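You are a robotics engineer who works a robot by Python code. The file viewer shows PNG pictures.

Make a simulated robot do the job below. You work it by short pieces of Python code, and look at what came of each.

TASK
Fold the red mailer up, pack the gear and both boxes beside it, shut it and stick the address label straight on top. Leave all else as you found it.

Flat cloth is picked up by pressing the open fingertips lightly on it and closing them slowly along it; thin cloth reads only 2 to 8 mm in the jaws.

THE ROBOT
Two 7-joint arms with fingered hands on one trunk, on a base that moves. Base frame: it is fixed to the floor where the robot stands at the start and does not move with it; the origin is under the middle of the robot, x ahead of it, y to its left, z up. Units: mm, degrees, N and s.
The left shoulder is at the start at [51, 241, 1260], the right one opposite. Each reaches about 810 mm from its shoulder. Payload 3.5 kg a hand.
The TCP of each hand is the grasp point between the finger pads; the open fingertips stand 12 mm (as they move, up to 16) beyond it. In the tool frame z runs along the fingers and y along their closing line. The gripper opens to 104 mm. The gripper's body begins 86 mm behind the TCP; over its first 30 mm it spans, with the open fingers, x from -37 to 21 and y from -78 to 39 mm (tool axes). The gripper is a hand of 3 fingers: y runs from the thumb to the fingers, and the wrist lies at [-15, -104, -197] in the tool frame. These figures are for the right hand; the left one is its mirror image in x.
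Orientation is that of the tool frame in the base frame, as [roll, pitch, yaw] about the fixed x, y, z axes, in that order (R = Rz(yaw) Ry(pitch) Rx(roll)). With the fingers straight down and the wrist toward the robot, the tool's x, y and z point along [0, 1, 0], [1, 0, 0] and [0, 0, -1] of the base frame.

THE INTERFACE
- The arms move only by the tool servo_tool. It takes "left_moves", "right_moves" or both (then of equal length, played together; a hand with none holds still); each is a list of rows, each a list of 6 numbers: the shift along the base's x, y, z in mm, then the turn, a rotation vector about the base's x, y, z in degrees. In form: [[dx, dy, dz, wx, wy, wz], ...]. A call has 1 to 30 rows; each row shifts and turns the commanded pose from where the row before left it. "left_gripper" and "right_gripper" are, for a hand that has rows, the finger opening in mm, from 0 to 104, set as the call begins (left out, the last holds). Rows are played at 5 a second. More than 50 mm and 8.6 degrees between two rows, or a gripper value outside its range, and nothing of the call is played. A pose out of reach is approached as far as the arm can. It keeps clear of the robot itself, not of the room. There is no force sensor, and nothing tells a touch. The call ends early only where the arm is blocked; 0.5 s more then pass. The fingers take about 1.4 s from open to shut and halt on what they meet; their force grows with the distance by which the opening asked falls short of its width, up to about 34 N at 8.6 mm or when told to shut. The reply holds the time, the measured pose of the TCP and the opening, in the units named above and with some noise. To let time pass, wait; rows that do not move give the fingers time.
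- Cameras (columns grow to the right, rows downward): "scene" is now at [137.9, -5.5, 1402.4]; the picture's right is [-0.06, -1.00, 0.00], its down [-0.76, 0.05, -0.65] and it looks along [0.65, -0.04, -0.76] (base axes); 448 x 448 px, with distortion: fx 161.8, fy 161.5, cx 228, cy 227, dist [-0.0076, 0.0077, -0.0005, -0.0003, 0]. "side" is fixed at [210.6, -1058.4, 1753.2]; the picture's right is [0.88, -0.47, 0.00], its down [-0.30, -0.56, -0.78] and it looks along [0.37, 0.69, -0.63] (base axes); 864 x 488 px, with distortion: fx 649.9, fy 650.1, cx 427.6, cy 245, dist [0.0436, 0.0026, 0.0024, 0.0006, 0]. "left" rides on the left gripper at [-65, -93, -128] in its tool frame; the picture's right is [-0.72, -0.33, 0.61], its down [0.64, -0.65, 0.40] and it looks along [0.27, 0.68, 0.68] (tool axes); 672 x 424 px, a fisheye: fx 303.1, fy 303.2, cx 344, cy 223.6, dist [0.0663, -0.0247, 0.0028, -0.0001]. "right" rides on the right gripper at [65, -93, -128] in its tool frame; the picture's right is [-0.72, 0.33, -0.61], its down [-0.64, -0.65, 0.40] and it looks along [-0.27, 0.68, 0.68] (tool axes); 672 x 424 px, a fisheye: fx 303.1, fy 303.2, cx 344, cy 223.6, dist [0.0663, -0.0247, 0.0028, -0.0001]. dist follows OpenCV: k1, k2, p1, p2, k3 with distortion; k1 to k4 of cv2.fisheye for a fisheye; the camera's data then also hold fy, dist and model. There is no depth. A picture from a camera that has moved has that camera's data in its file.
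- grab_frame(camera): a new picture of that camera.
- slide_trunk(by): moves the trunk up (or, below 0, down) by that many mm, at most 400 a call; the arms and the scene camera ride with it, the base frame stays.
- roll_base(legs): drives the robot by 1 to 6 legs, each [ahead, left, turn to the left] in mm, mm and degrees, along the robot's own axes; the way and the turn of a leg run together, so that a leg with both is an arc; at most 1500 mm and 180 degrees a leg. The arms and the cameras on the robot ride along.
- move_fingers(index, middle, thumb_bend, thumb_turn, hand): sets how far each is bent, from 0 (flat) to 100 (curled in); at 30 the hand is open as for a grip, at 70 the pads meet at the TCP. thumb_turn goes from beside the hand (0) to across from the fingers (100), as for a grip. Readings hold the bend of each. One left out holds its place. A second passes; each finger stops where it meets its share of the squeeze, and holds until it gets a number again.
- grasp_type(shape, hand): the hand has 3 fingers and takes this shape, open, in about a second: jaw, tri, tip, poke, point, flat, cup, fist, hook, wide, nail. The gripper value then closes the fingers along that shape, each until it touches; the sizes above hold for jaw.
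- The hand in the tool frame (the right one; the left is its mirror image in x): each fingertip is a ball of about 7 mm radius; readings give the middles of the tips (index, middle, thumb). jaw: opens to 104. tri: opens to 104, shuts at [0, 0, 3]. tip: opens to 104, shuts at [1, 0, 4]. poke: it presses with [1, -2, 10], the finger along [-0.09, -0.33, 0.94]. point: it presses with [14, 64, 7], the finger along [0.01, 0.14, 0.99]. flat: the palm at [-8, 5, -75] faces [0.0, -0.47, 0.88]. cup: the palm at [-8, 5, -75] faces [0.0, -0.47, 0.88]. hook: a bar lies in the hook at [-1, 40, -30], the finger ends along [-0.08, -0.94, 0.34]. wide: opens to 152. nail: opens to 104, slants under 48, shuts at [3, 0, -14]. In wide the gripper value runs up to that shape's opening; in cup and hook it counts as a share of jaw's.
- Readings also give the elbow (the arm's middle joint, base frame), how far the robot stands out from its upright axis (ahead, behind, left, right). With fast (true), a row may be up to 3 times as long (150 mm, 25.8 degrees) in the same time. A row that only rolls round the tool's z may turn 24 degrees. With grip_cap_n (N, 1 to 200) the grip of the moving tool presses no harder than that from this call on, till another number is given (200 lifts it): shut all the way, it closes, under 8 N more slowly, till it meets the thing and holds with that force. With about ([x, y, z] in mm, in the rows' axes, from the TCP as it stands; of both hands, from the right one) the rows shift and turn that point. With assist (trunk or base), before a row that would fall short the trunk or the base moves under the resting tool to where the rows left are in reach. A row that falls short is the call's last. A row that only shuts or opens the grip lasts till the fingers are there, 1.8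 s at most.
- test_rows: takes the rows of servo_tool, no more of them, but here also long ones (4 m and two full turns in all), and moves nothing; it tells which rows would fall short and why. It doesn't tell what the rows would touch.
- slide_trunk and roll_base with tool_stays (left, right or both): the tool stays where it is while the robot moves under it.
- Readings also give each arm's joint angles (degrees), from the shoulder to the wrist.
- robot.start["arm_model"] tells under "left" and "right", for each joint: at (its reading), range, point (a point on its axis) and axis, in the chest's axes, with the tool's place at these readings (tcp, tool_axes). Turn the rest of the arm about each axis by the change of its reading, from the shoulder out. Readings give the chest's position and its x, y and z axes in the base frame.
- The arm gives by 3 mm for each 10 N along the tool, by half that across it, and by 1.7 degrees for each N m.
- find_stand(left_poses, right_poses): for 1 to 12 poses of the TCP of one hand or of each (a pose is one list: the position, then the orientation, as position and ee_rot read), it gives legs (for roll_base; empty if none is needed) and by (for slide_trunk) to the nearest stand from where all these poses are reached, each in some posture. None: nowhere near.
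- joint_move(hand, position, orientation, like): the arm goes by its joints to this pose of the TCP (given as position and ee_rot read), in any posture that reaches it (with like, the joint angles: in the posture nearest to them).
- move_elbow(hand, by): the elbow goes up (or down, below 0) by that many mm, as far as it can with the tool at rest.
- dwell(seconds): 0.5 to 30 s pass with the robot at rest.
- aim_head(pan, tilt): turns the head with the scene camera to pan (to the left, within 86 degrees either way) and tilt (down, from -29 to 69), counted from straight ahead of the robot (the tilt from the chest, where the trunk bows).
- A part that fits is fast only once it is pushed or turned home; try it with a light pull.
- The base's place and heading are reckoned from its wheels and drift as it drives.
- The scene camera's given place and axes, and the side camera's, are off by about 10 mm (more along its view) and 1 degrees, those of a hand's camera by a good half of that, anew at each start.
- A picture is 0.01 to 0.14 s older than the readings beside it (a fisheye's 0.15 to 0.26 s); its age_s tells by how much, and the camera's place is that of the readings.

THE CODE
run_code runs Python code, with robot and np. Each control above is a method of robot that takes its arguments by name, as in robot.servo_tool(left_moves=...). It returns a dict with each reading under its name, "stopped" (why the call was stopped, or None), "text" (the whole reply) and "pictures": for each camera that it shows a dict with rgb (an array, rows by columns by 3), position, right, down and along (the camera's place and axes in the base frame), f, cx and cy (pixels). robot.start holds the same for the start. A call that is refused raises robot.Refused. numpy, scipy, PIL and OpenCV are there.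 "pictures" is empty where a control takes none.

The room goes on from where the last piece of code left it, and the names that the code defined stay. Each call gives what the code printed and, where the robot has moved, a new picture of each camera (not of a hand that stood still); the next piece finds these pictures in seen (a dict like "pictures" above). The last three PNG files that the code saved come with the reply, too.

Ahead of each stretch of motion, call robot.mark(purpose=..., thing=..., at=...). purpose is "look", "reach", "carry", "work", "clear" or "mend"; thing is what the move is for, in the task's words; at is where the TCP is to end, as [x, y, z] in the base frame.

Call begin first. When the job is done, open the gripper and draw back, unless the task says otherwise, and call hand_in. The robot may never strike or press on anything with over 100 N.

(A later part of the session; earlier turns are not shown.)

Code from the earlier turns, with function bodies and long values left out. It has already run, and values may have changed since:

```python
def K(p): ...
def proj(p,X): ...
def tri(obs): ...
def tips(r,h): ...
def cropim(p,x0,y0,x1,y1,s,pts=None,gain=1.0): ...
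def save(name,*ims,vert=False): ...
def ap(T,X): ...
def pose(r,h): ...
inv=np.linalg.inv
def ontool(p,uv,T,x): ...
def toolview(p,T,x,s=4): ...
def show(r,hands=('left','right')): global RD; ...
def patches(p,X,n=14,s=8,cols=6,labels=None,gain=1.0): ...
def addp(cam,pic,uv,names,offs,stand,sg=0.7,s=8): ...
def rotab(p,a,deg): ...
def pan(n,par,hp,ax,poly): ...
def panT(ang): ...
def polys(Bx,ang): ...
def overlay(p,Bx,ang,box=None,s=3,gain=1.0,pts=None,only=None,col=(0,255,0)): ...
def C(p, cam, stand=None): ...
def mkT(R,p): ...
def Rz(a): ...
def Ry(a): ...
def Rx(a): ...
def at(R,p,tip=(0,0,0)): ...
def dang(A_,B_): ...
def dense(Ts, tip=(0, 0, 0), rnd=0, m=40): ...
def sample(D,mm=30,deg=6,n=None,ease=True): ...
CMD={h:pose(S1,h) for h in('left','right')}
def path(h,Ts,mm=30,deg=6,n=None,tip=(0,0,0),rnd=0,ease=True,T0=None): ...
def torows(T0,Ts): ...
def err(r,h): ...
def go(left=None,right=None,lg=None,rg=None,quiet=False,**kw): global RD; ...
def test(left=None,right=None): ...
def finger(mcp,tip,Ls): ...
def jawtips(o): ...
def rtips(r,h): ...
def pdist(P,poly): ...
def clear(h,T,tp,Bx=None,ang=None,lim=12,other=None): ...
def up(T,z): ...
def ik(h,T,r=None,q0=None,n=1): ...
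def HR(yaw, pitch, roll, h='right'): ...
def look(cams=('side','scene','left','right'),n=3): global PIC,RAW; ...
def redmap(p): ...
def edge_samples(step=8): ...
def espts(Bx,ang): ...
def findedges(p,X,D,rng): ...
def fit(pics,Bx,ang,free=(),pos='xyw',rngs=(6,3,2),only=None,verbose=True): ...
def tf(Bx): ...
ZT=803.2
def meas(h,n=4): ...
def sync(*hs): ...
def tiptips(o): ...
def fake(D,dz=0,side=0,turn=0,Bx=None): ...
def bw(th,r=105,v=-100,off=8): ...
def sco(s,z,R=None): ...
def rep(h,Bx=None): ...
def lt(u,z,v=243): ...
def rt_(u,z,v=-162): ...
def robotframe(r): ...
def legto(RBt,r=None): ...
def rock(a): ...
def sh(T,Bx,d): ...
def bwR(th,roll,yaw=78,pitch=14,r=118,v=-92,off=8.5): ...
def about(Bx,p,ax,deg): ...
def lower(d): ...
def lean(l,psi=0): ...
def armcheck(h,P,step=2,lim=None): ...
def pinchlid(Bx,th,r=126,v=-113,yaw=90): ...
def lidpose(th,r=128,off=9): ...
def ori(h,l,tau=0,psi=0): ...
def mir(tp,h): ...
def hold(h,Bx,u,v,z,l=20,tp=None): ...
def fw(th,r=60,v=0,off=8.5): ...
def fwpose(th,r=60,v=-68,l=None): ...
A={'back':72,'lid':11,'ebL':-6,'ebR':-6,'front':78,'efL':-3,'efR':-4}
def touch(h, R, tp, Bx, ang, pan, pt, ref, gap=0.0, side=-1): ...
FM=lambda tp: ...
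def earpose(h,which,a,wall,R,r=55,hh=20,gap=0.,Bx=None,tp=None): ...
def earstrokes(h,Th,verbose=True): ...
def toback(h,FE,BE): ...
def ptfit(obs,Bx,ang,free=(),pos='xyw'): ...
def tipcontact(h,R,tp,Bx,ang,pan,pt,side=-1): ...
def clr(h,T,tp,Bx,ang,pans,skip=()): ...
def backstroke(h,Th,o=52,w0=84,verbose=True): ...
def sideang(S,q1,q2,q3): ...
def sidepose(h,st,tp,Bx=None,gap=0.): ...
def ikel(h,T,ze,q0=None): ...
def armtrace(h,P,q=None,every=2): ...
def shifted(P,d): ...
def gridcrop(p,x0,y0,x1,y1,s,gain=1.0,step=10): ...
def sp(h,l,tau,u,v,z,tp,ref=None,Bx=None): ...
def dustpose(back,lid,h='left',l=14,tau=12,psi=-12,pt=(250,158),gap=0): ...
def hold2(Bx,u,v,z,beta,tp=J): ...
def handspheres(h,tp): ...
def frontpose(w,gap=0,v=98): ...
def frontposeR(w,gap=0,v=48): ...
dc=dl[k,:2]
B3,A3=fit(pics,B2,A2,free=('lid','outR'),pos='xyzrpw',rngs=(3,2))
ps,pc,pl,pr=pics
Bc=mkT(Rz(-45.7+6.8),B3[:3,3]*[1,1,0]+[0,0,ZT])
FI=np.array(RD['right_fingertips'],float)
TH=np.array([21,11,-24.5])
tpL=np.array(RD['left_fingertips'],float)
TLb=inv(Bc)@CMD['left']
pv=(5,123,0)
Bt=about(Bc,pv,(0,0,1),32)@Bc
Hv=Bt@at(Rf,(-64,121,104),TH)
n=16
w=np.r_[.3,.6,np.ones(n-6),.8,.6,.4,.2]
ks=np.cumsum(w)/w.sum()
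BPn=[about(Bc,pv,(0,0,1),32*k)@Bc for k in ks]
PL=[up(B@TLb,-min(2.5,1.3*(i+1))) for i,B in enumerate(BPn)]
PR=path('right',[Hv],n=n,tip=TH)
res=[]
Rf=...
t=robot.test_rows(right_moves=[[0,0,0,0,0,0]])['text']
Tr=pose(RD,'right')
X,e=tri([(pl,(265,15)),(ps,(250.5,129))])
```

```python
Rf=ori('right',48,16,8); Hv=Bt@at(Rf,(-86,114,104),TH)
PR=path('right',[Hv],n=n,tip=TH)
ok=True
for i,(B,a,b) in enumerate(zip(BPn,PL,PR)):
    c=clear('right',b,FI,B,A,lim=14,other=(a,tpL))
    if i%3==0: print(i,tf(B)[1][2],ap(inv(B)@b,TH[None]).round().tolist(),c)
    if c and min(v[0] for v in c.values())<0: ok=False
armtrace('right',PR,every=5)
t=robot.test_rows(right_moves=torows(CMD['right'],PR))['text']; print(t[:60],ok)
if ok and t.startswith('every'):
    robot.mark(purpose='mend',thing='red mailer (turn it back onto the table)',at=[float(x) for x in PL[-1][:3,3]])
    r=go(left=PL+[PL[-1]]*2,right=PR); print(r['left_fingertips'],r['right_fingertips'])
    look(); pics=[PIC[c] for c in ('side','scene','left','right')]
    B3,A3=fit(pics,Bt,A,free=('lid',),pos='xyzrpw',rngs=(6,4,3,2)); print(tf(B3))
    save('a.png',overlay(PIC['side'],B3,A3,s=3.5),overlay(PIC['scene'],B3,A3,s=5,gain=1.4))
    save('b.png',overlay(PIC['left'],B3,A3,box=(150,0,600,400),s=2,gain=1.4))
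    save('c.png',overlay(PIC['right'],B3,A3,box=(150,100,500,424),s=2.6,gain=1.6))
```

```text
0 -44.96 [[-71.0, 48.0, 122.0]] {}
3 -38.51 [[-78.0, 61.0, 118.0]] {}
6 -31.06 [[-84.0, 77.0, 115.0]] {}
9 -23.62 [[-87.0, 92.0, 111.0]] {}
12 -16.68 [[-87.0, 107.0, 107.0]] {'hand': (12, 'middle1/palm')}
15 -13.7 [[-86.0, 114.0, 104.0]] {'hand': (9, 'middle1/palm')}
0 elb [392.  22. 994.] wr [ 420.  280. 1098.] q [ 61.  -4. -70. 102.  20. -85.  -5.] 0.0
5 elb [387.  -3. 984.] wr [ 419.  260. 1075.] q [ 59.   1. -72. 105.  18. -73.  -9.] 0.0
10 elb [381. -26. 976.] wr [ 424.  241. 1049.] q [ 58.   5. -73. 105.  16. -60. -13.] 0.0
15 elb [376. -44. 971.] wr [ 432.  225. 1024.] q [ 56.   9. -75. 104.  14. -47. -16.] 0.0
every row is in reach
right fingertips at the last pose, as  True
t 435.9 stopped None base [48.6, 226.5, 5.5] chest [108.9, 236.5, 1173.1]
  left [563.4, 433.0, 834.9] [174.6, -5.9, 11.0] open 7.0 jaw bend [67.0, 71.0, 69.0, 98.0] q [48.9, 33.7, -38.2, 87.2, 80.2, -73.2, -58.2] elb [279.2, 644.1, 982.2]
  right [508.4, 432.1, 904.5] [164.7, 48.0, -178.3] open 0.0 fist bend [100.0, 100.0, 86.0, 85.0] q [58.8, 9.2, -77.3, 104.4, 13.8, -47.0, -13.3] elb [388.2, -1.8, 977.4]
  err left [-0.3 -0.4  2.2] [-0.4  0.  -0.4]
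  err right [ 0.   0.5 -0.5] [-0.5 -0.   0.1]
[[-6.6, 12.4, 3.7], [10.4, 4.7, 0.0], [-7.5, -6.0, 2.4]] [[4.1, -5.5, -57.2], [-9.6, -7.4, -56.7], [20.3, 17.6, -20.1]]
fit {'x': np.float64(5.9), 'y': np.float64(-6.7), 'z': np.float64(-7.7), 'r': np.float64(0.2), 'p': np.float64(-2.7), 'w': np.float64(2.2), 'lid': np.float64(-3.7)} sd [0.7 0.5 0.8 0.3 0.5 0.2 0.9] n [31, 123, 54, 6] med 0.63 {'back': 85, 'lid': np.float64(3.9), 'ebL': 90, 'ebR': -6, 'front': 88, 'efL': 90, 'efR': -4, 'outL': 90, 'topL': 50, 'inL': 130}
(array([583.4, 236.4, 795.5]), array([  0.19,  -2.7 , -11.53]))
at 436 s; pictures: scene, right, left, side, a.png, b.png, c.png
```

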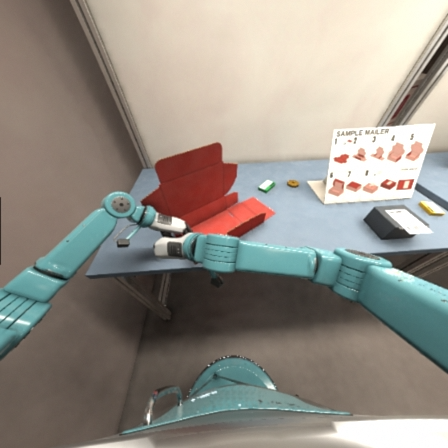

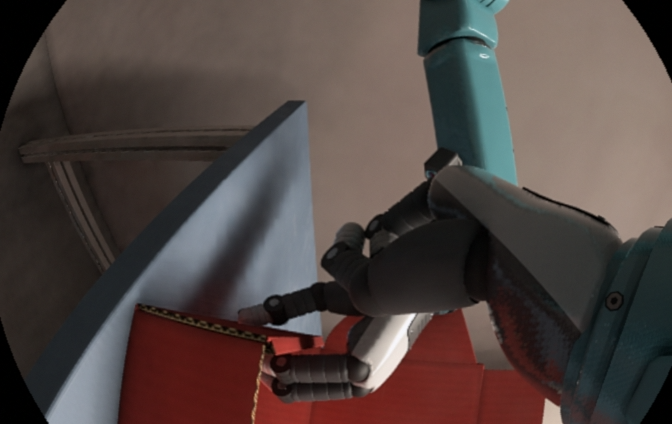

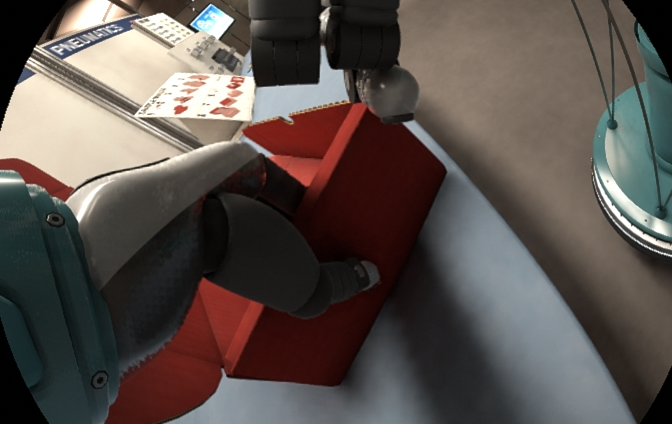

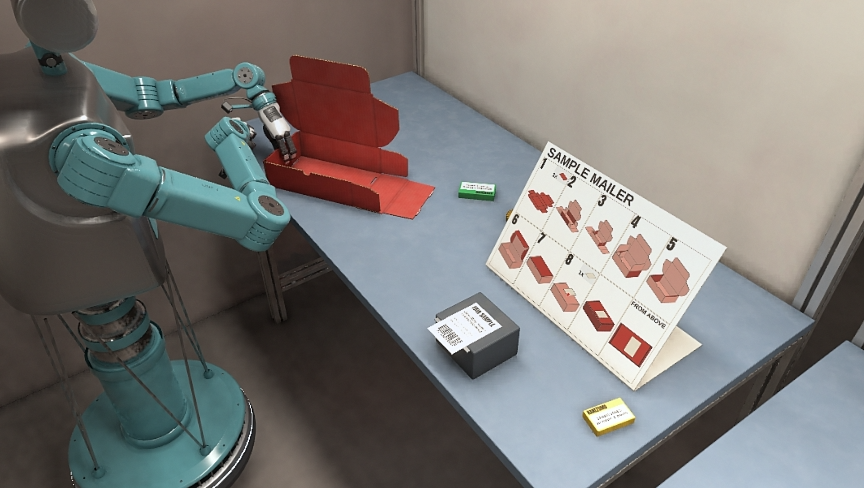

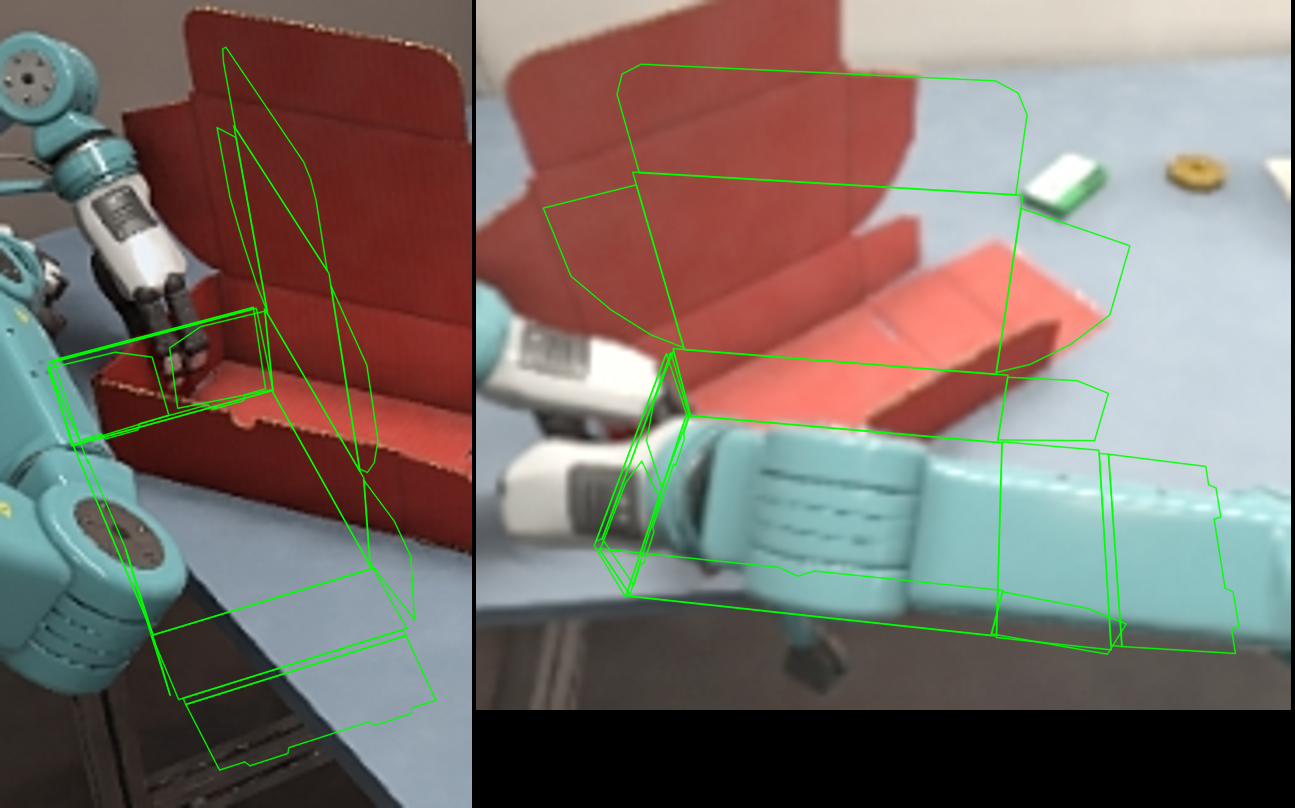

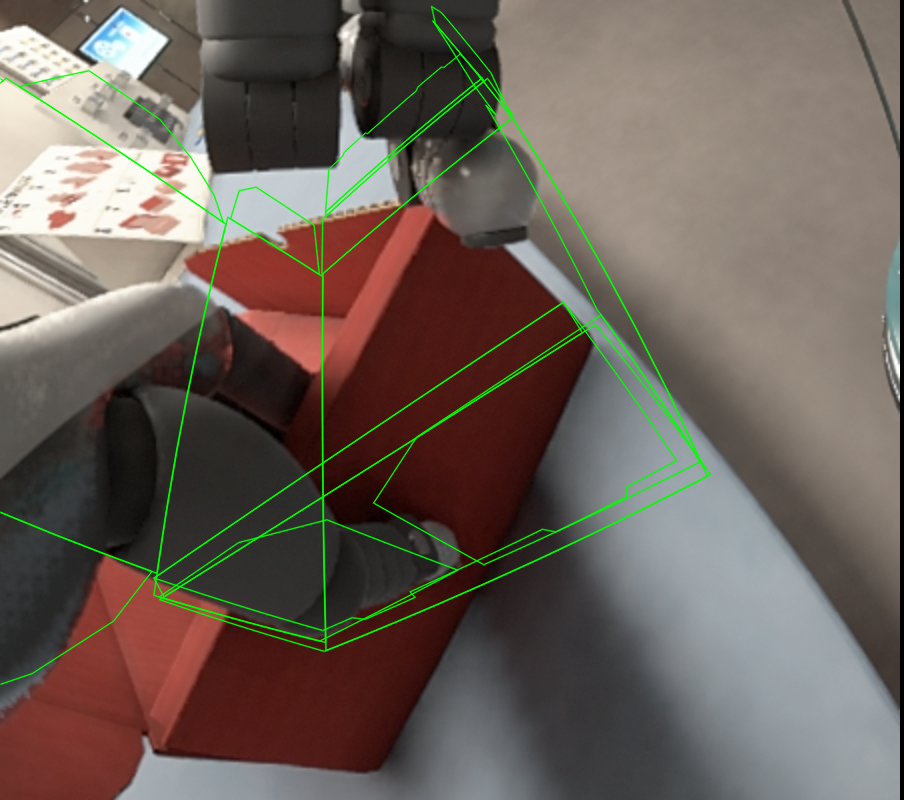

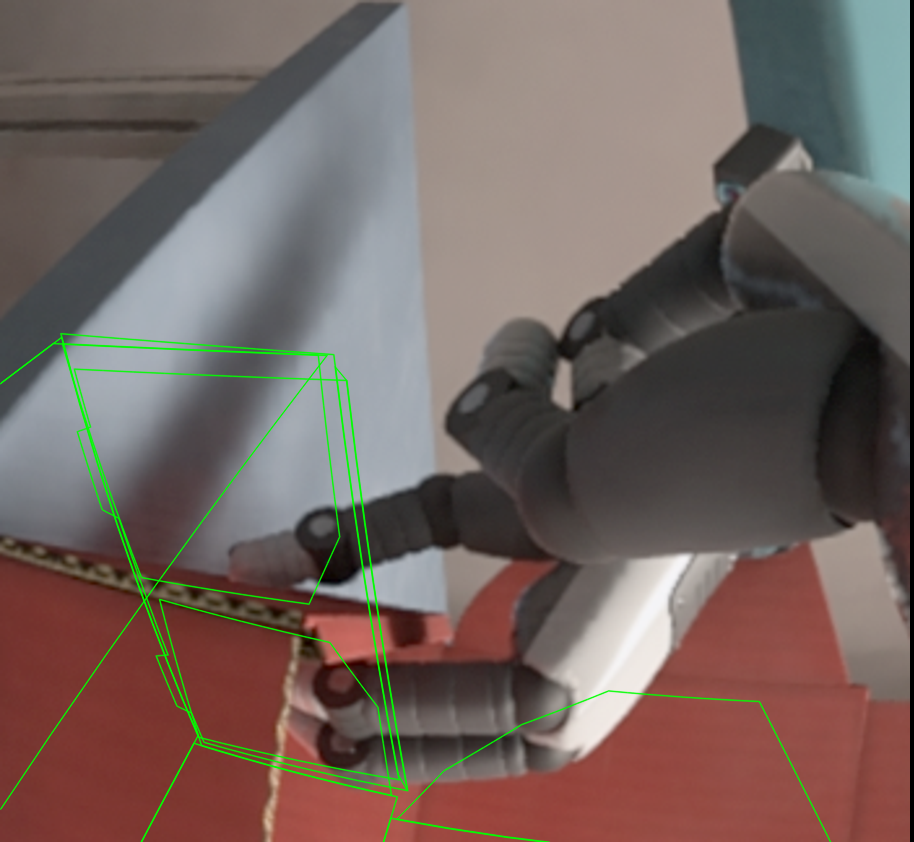

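```python
save('a.png',gridcrop(PIC['scene'],130,130,290,260,4.5,gain=1.4),gridcrop(PIC['side'],255,45,445,230,3.6,gain=1.4))
save('b.png',gridcrop(PIC['left'],200,80,460,400,2.6,gain=1.6),gridcrop(PIC['right'],230,300,350,400,6,gain=1.6))
```

```text
at 436 s; pictures: a.png, b.png
```

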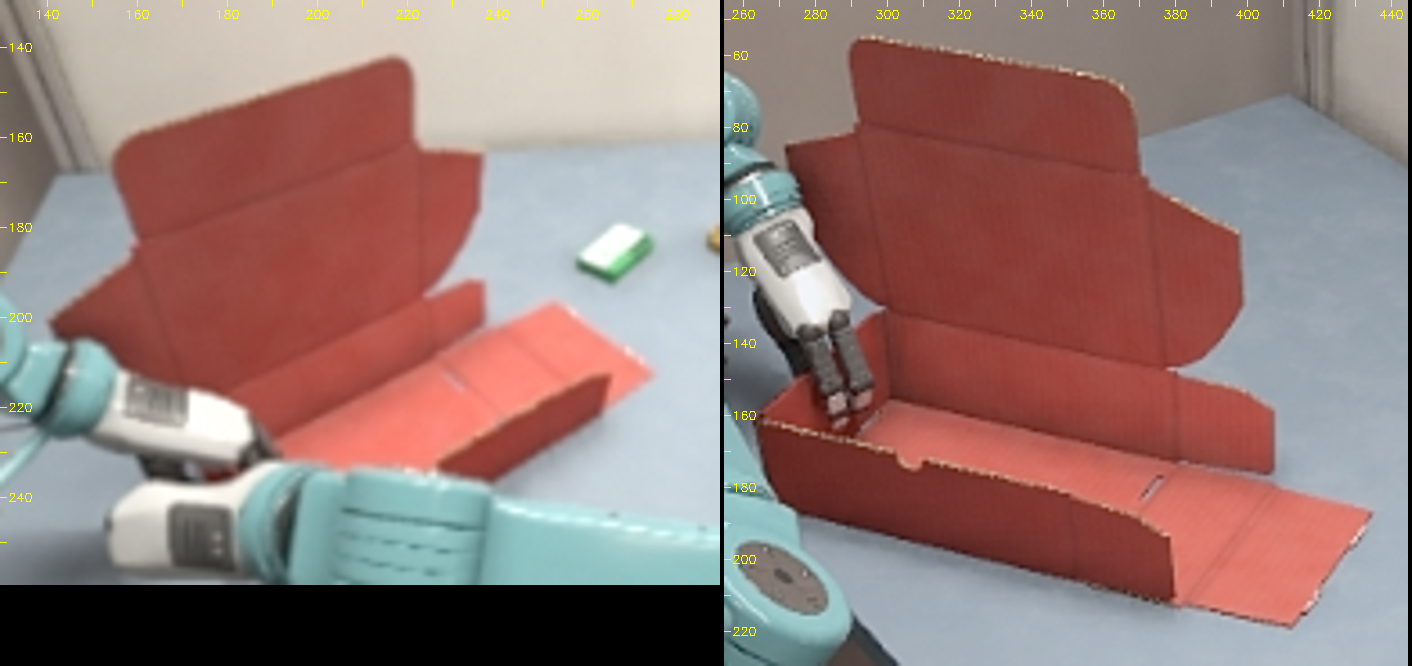

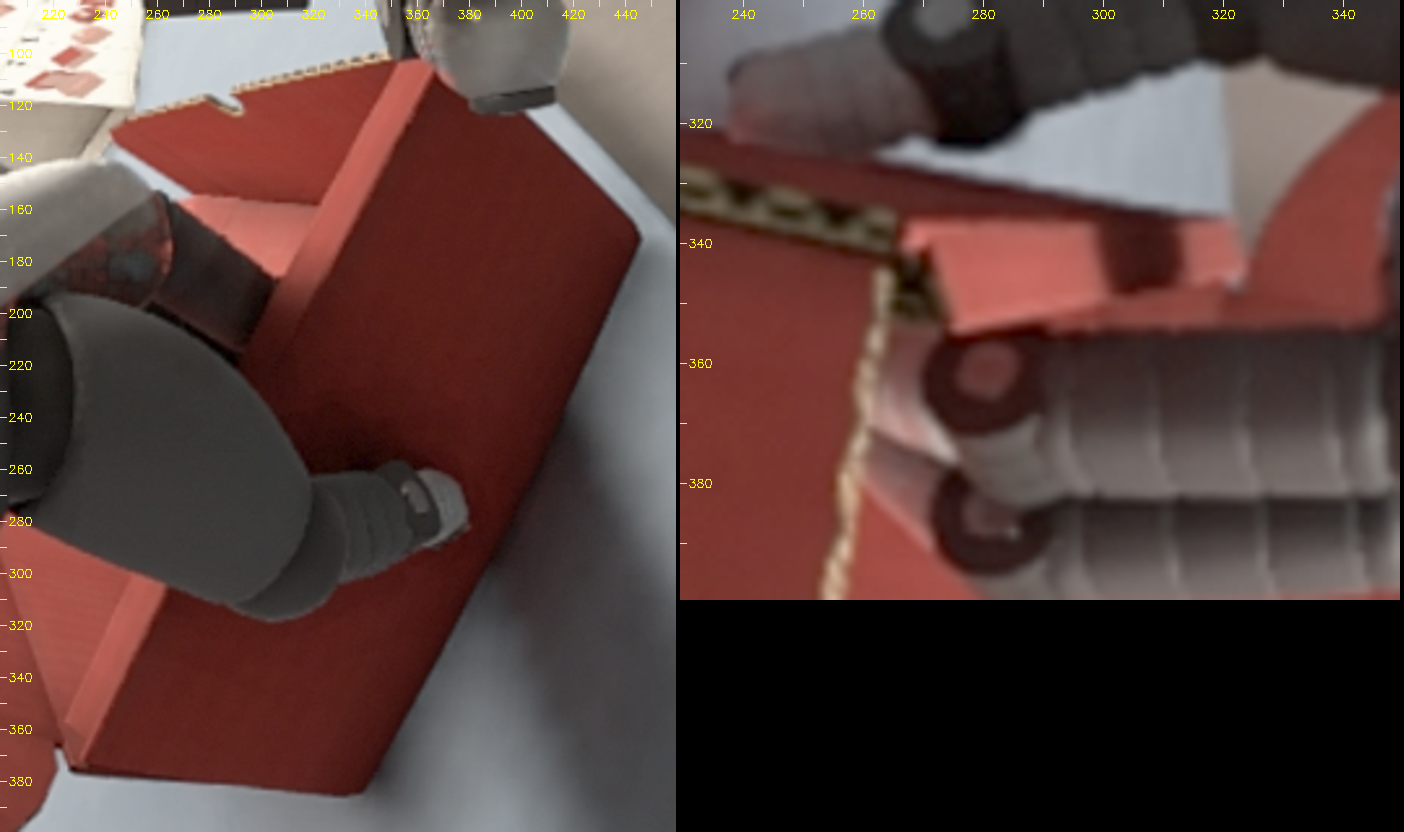

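```python
ps,pc,pl,pr=pics
obs=[(pc,'inR',(72.5,-279),(252.7,196.3)),(pc,'inR',(-72.5,-279),(274.8,212.3)),(pc,'dustL',dc,(140.3,201)),(ps,'inR',(72.5,-279),(435,187)),(ps,'inR',(-72.5,-279),(412.5,218.8)),(ps,'dustL',dc,(271.5,85)),(pl,'outL',(-79,126,-2),(446.5,170)),(pl,'outL',(79,126,-2),(338,385)),(pl,'outL',(79,200,-2),(228,376))]
B2,A2=ptfit(obs,about(Bt,(3,122,0),(0,0,1),44)@Bt,A,('lid',),'xyw')
B3,A3=fit(pics,B2,{**A2,'topL':66,'inL':114},free=('lid',),pos='xyzrpw',rngs=(3,2)); print(tf(B3))
save('a.png',overlay(PIC['side'],B3,A3,s=3.5),overlay(PIC['scene'],B3,A3,s=4,gain=1.4))
save('b.png',overlay(PIC['left'],B3,A3,box=(150,0,600,400),s=2,gain=1.4))
save('c.png',overlay(PIC['right'],B3,A3,box=(100,200,450,424),s=3,gain=1.6,pts=tips(RD,'right')))
print(ap(inv(B3),tips(RD,'right')).round(1),ap(inv(B3),tips(RD,'left')).round(1))
Tr=pose(RD,'right')
X,e=tri([(pl,(390,92)),(pr,(350,232))]); print('thumb tip',ap(inv(Tr),X[None]).round(1),e)
X,e=tri([(pl,(360,85)),(pr,(334,257))]); print('thumb IP',ap(inv(Tr),X[None]).round(1),e)
```

```text
ptfit (array([669.5, 252.7, 803.2]), array([ 0.  ,  0.  , 32.63])) {'back': 85.0, 'lid': 4.6, 'ebL': 90.0, 'ebR': -6.0, 'front': 88.0, 'efL': 90.0, 'efR': -4.0, 'outL': 90.0, 'topL': 50.0, 'inL': 130.0} res [0.3 0.5 0.9 0.8 0.7 0.5 2.1 0.9 7.3]
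fit {'x': np.float64(0.1), 'y': np.float64(1.1), 'z': np.float64(-0.2), 'r': np.float64(0.2), 'p': np.float64(0.8), 'w': np.float64(0.3), 'lid': np.float64(2.8)} sd [0.2 0.2 0.2 0.1 0.1 0.1 0.2] n [316, 182, 126, 70] med 0.52 {'back': 85, 'lid': np.float64(7.3), 'ebL': 90, 'ebR': -6, 'front': 88, 'efL': 90, 'efR': -4, 'outL': 90, 'topL': 66, 'inL': 114}
(array([669. , 253.6, 803. ]), array([ 0.24,  0.81, 32.91]))
[[-80.4 168.9 132.6]
 [-73.8 161.5 142.3]
 [-51.3 187.1 101. ]] [[ -1.5 115.7  28.3]
 [ 16.9 114.8  33.2]
 [  6.7 132.3  27.8]]
thumb tip [[ 21.   15.9 -21.1]] [0.6658549359112595, 0.6658549359111222]
thumb IP [[ 19.4  -4.1 -20.4]] [3.8121041739545882, 3.8121041739545234]
at 436 s; pictures: a.png, b.png, c.png
```

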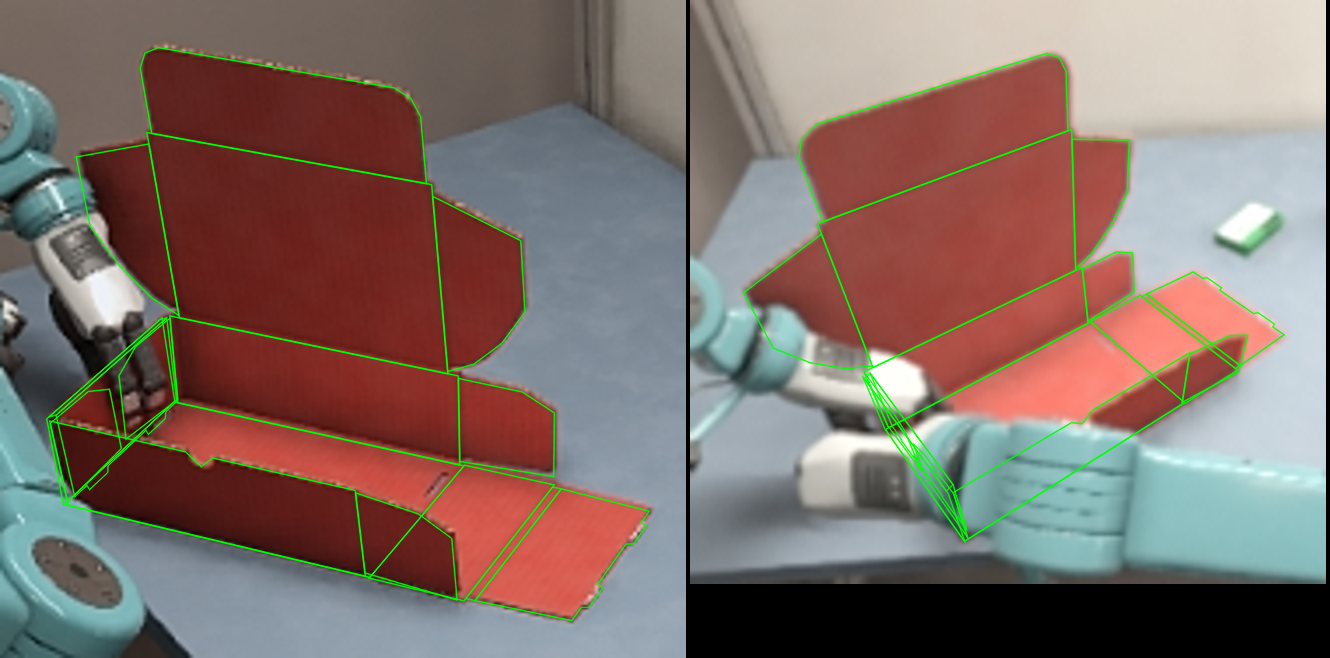

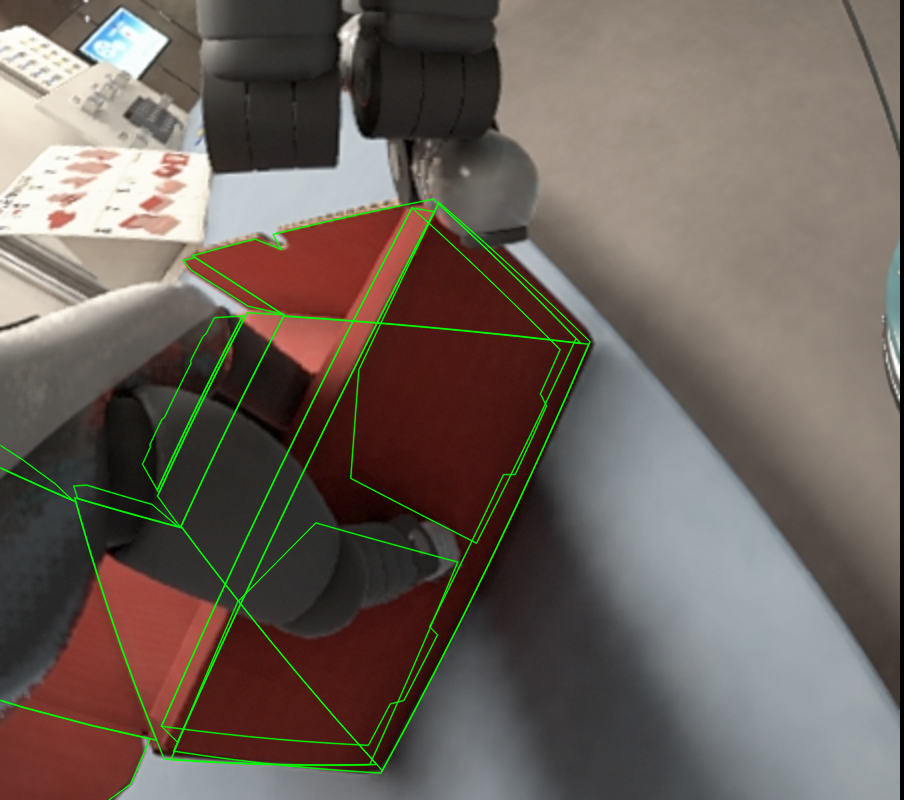

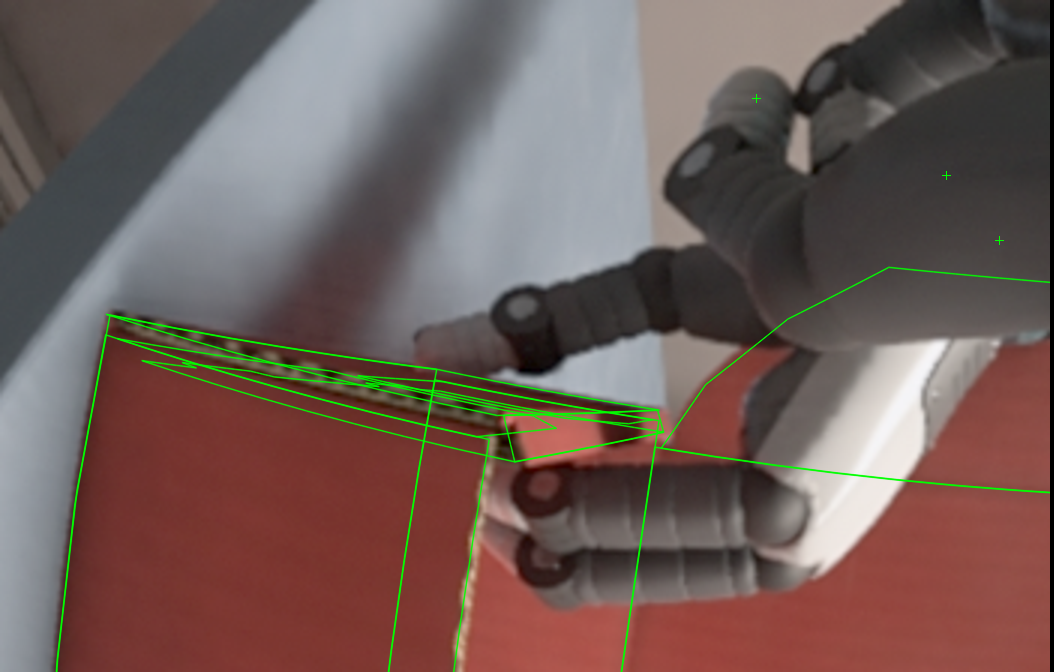

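```python
Bc=mkT(Rz(32.9+6.8),B3[:3,3]*[1,1,0]+[0,0,ZT]); A.update(topL=66,inL=114,lid=7.3)
FI=np.array(RD['right_fingertips'],float); TH=np.array([20,7,-20.5]); tpL=np.array(RD['left_fingertips'],float); TL=pose(RD,'left')
A90={**A,'topL':90,'inL':90}
res=[]
for l in (25,35,45,55):
  for tau in (-10,-5,0,5):
    for psi in (-45,-35,-25,-15):
      Rf=ori('right',l,tau,psi); d=Rf@np.array([0,1,.03]); sl=np.degrees(np.arctan2(d[2],d[1]))
      T=Bc@at(Rf,(-64,121,83),TH); c=clear('right',T,FI,Bc,A90,lim=40,other=(TL,tpL))
      c2=clear('right',up(T,14),FI,Bc,A90,lim=40,other=(TL,tpL))
      if abs(sl)<7: res.append((min(c.get('hand',(40,))[0],c2.get('hand',(40,))[0]),l,tau,psi,round(sl),round(dang(T,CMD['right'])),{k:v for k,v in c.items() if k in('front','lid','back','hand','efR','dustR','table')}))
for x in sorted(res,key=lambda x:-x[0])[:24]: print(x)
```

```text
(5, 55, 5, -15, 2, 18, {'front': (9, 'thumb2'), 'hand': (5, 'middle1/palm')})
(4, 55, 0, -15, -1, 16, {'front': (9, 'thumb2'), 'hand': (4, 'middle1/palm')})
(3, 55, -5, -15, -4, 16, {'front': (10, 'thumb2'), 'hand': (3, 'middle1/palm')})
(2, 55, 5, -25, 2, 11, {'front': (8, 'thumb2'), 'hand': (2, 'middle1/palm')})
(1, 55, 0, -25, -1, 12, {'front': (9, 'thumb2'), 'hand': (1, 'middle1/palm')})
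(-1, 45, 5, -15, 2, 18, {'front': (10, 'thumb2'), 'hand': (-1, 'middle1/palm')})
(-1, 55, -5, -25, -4, 15, {'front': (9, 'thumb2'), 'hand': (-1, 'middle1/palm')})
(-1, 55, 5, -35, 2, 11, {'front': (8, 'thumb2'), 'hand': (-1, 'middle1/palm')})
(-2, 45, 0, -15, -1, 16, {'front': (10, 'thumb2'), 'hand': (-2, 'middle1/palm')})
(-2, 55, 0, -35, -1, 15, {'front': (8, 'thumb2'), 'hand': (-2, 'middle1/palm')})
(-3, 45, -5, -15, -5, 17, {'front': (11, 'thumb2'), 'hand': (-3, 'middle1/palm')})
(-3, 55, 5, -45, 3, 18, {'front': (7, 'thumb2'), 'hand': (-3, 'middle1/palm')})
(-4, 45, 5, -25, 3, 10, {'front': (9, 'thumb2'), 'hand': (-4, 'middle1/palm')})
(-4, 55, -5, -35, -5, 20, {'front': (8, 'thumb2'), 'hand': (-4, 'middle1/palm')})
(-4, 55, 0, -45, -1, 22, {'front': (8, 'thumb2'), 'hand': (-4, 'middle1/palm')})
(-5, 45, 0, -25, -1, 12, {'front': (10, 'thumb2'), 'hand': (-5, 'middle1/palm')})
(-6, 45, -5, -25, -5, 15, {'front': (10, 'thumb2'), 'hand': (-6, 'middle1/palm')})
(-6, 45, 5, -35, 3, 9, {'front': (8, 'thumb2'), 'hand': (-6, 'middle1/palm')})
(-6, 55, -5, -45, -6, 27, {'front': (8, 'thumb2'), 'hand': (-6, 'middle1/palm')})
(-7, 35, 0, -15, -1, 22, {'front': (11, 'thumb2'), 'hand': (-7, 'middle1/palm')})
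(-7, 35, 5, -15, 3, 22, {'front': (11, 'thumb2'), 'hand': (-7, 'middle1/palm')})
(-8, 35, -5, -15, -6, 22, {'front': (12, 'thumb2'), 'hand': (-8, 'middle1/palm')})
(-8, 45, 0, -35, -2, 14, {'front': (9, 'thumb2'), 'hand': (-8, 'middle1/palm')})
(-8, 45, 5, -45, 3, 17, {'front': (8, 'thumb2'), 'hand': (-8, 'middle1/palm')})
at 436 s; pictures: none, as the robot has not moved
```

```python
Rf=ori('right',48,2,-22); Hv=Bc@at(Rf,(-65,121,98),TH); Tp=Bc@at(Rf,(-65,121,75),TH)
Wm=Bc@at(ori('right',48,8,-30),(-76,150,103),TH)
P=path('right',[Wm,Hv],mm=16,tip=TH,rnd=12)+path('right',[Tp],mm=4,T0=Hv)+[Tp]
cs=[clear('right',T,FI,Bc,A,lim=12,other=(TL,tpL)).get('hand',(12,))[0] for T in P]; print(cs)
t=robot.test_rows(right_moves=torows(CMD['right'],P))['text']; print(t[:60])
if min(cs)>-5 and t.startswith('every'):
    robot.mark(purpose='work',thing='red mailer (press left wall top down)',at=[float(x) for x in Tp[:3,3]])
    r=go(right=P); print([l for l in r['text'].split('\n') if not l.startswith(('left','right','chest','head','trunk','robot','stands'))]); print(r['left_fingertips'],r['left_opening'],r['right_fingertips'])
    print(ap(inv(Bc),tips(RD,'right')).round(1),ap(inv(Bc),tips(RD,'left')).round(1))
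    look(); pics=[PIC[c] for c in ('side','scene','left','right')]
    save('b.png',gridcrop(PIC['left'],200,60,460,400,2.8,gain=1.6))
    save('c.png',gridcrop(PIC['right'],200,180,440,400,4,gain=1.6))
```

```text
[12, 12, 12, 6, 2, 1, 0, -1, -1, -1, -1, -1, -1]
every row is in reach
right fingertips at the last pose, as 
t 439.0 stopped None base [48.6, 226.5, 5.5] chest [108.9, 235.3, 1171.6]
  right [535.7, 384.9, 887.3] [177.1, 47.8, -162.5] open 0.0 fist bend [100.0, 100.0, 87.0, 86.0] q [68.4, 17.4, -83.1, 103.5, 30.9, -41.1, -24.0] elb [413.3, -38.8, 1021.8]
  err left [-0.   0.1  2.2] [ 0.2 -0.1  0.3]
  err right [-0.6 -0.5  8.1] [0.5 0.4 0.5]
['clock: 439.0']
[[-5.5, 12.5, 4.4], [9.3, 6.7, 1.1], [-4.9, -6.7, 1.3]] 7.0 [[4.8, -4.6, -58.6], [-9.6, -7.4, -56.7], [18.3, 19.0, -21.5]]
[[-87.3 114.9 119.7]
 [-78.  108.2 129. ]
 [-61.5 131.9  85.6]] [[  0.6 115.   27.8]
 [ 16.1 113.5  32.2]
 [ 10.1 131.9  29.3]]
at 439 s; pictures: scene, right, side, b.png, c.png
```

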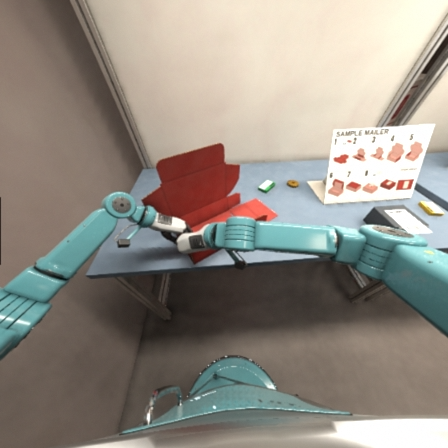

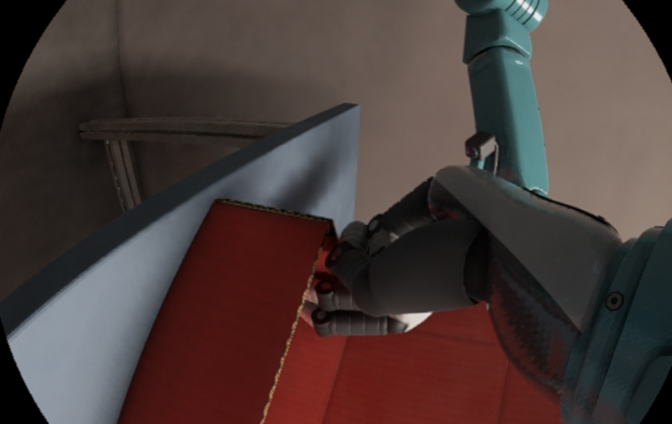

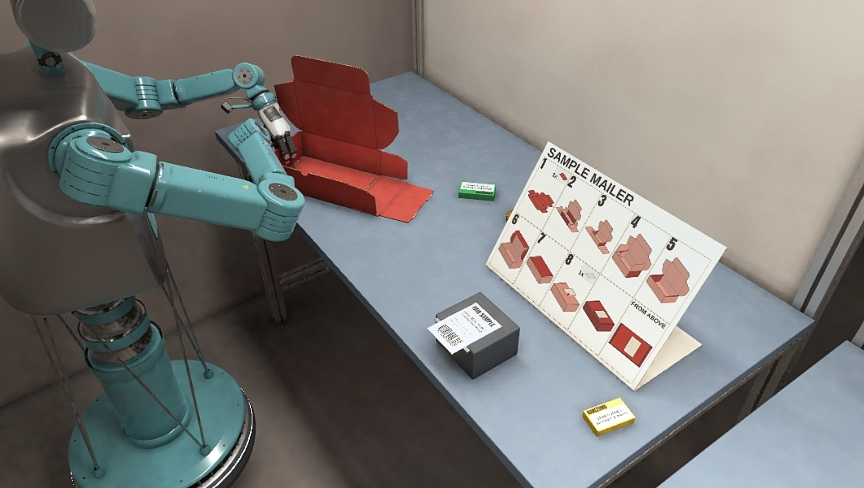

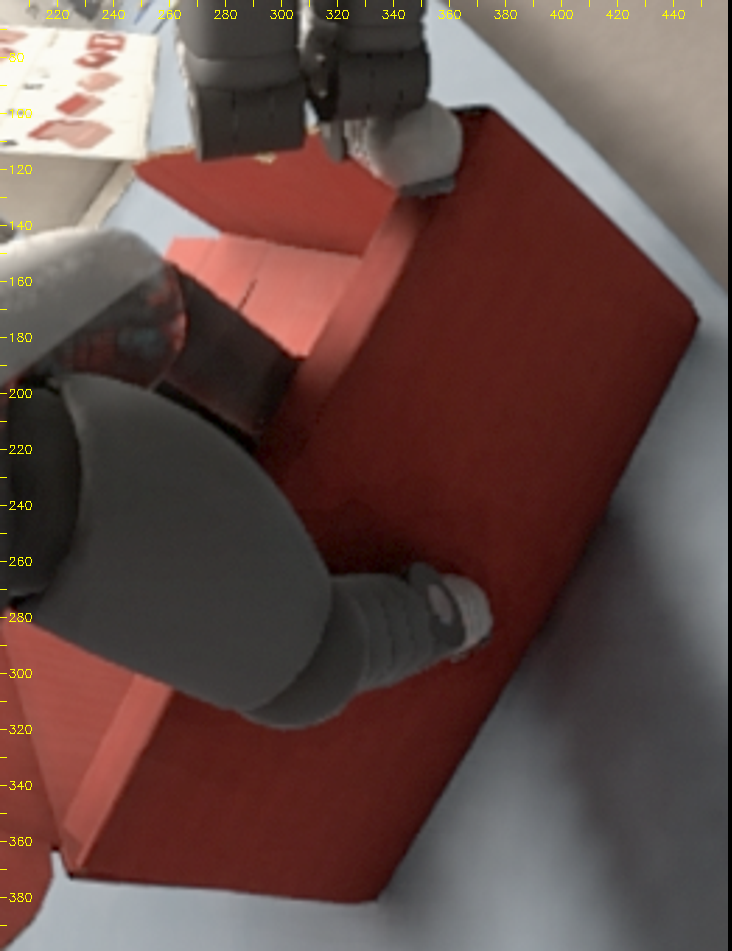

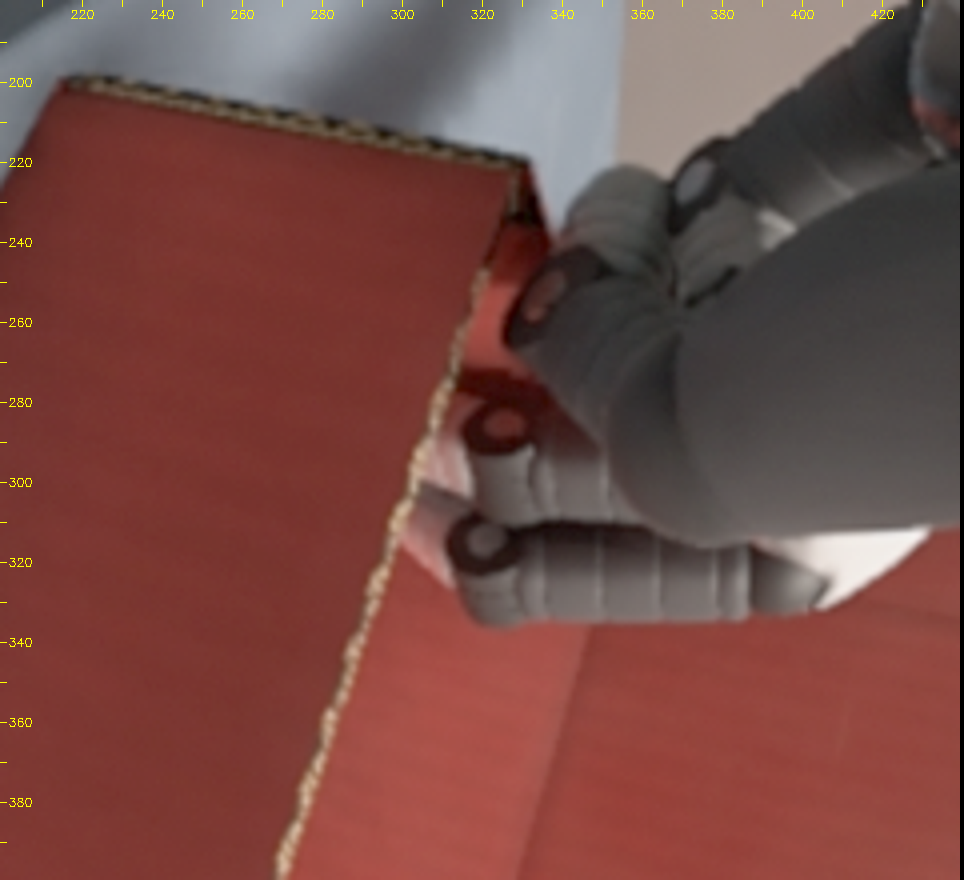

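```python
look(cams=('side',),n=8); ps=PIC['side']
sl=lambda s: np.array([[u,s*v,0] for u in (24,58) for v in (117,121)],float)
B3,A3=fit([ps]+pics[1:],about(Bc,(3,122,0),(0,0,1),-2)@Bc,A,free=('lid',),pos='xyw',rngs=(4,3,2)); print(tf(B3))
save('a.png',cropim(ps,280,145,315,175,18,None,2.0),cropim(ps,358,168,393,198,18,None,1.2))
save('b.png',cropim(ps,280,145,315,175,18,ap(B3,sl(1)),2.0),cropim(ps,358,168,393,198,18,ap(B3,sl(-1)),1.2))
save('c.png',cropim(pr,230,300,350,400,5,None,1.6),cropim(pics[3],280,200,370,270,7,None,1.8))
```

```text
fit {'x': np.float64(2.7), 'y': np.float64(-1.5), 'w': np.float64(-1.2), 'lid': np.float64(0.0)} sd [0.2 0.2 0.1 0.2] n [237, 230, 106, 47] med 0.47 {'back': 85, 'lid': np.float64(7.3), 'ebL': 90, 'ebR': -6, 'front': 88, 'efL': 90, 'efR': -4, 'outL': 90, 'topL': 66, 'inL': 114}
(array([668.5, 251.6, 803.2]), array([ 0.  ,  0.  , 29.66]))
at 439 s; pictures: a.png, b.png, c.png
```

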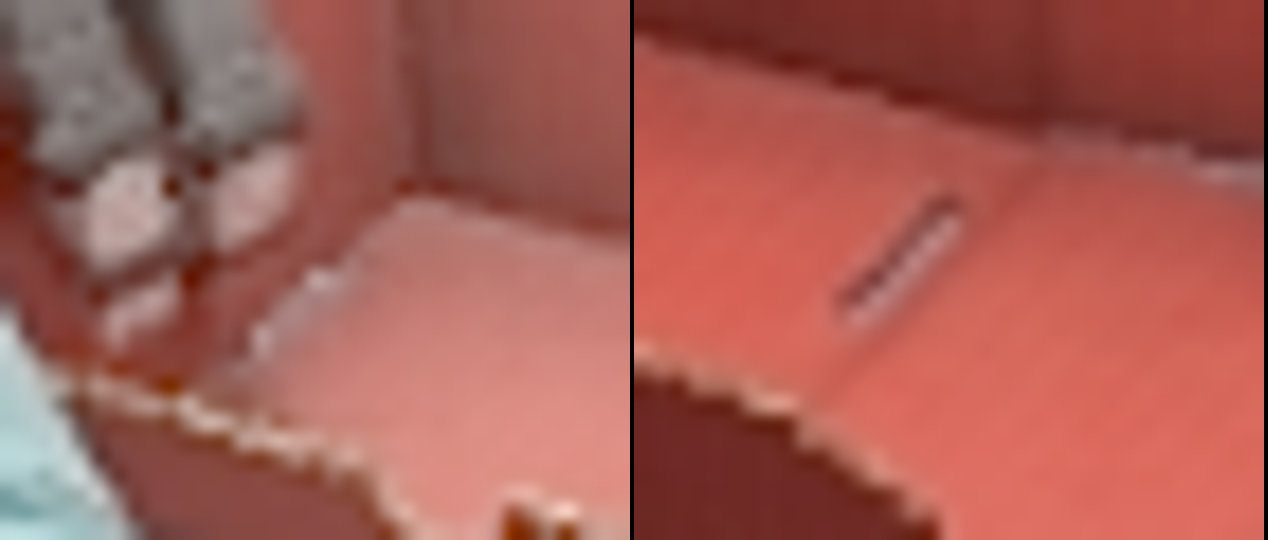

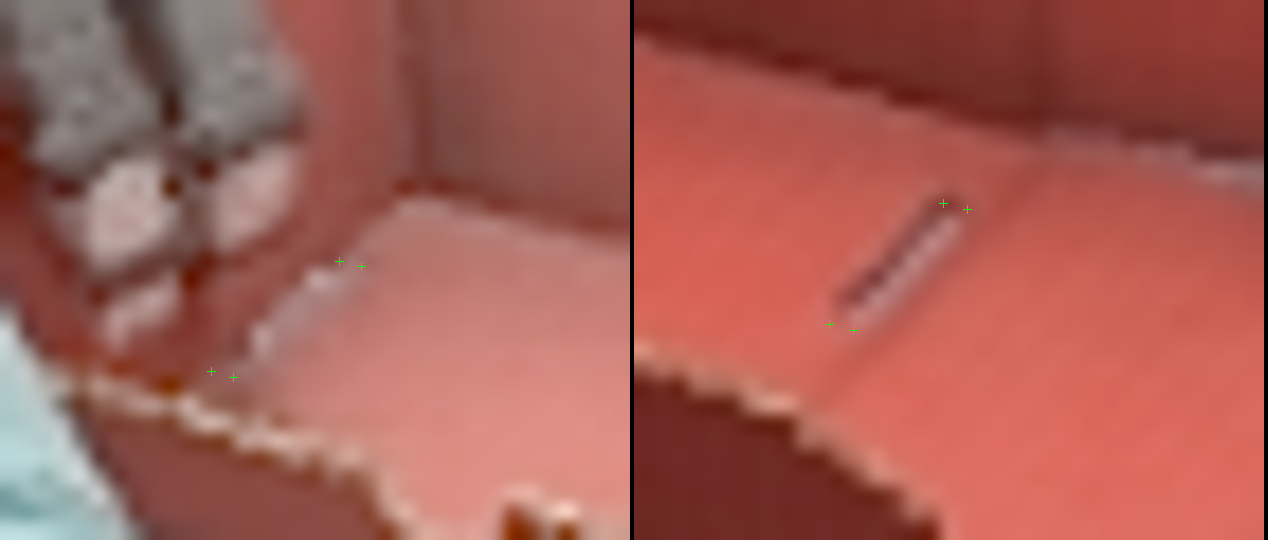

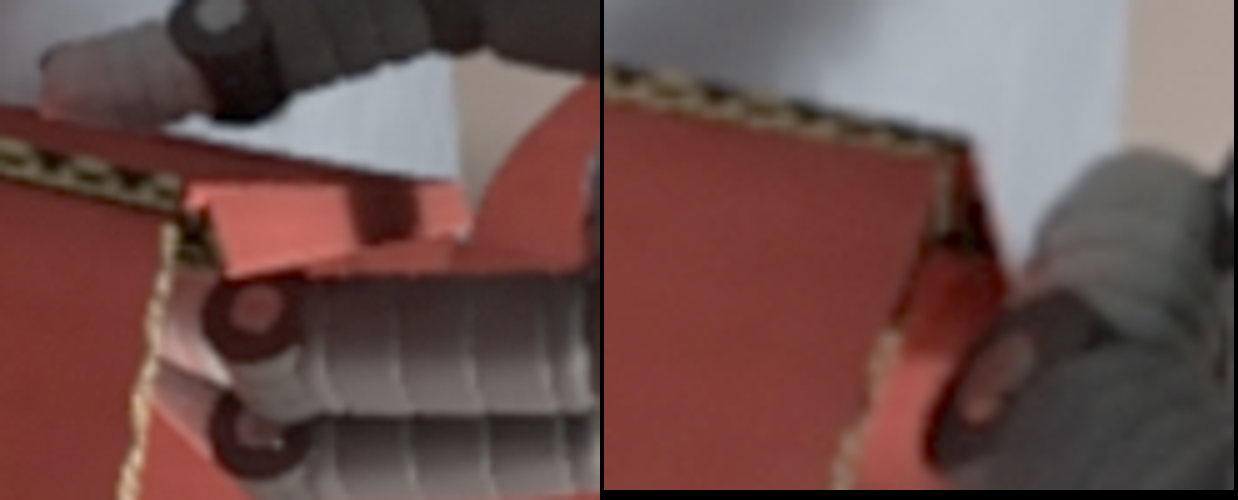

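```python
Bc=mkT(Rz(29.7+6.8),B3[:3,3]*[1,1,0]+[0,0,ZT])
def st():
    print('t',RD['clock'],'errR',err(RD,'right')[0],'thumb',ap(inv(Bc),tips(RD,'right'))[2].round(1),'open',RD['left_opening'],'L',ap(inv(Bc),tips(RD,'left')).round(1).tolist(),[l for l in RD['text'].split('\n') if not l.startswith(('left','right','chest','head','trunk','robot','stands','clock'))])
st()
robot.mark(purpose='work',thing='red mailer (seat the left tabs)',at=[float(x) for x in CMD['right'][:3,3]])
r=go(left=[CMD['left']]*2,lg=0,grip_cap_n=6,quiet=True); st()
r=go(right=[up(CMD['right'],z) for z in (1,2,3,4)],quiet=True); st()
look(); pics=[PIC[c] for c in ('side','scene','left','right')]
save('a.png',cropim(PIC['side'],280,145,315,175,16,None,2.0),cropim(PIC['right'],280,200,370,270,7,None,1.8))
```

```text
t 439.0 errR [-0.6 -0.5  8.1] thumb [-67.3 129.8  85.6] open 7.0 L [[-4.4, 116.4, 27.8], [11.3, 115.8, 32.2], [4.2, 133.8, 29.3]] []
t 439.9 errR [0.4 0.6 8.5] thumb [-65.4 130.   84.5] open 7.5 L [[-6.1, 115.5, 29.3], [9.1, 113.6, 31.6], [2.8, 133.5, 29.9]] []
t 441.1 errR [0.8 0.7 5. ] thumb [-65.  128.3  83. ] open 9.3 L [[-5.1, 115.0, 28.2], [11.1, 113.2, 30.4], [8.6, 135.0, 29.2]] []
at 441 s; pictures: scene, side, a.png
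```

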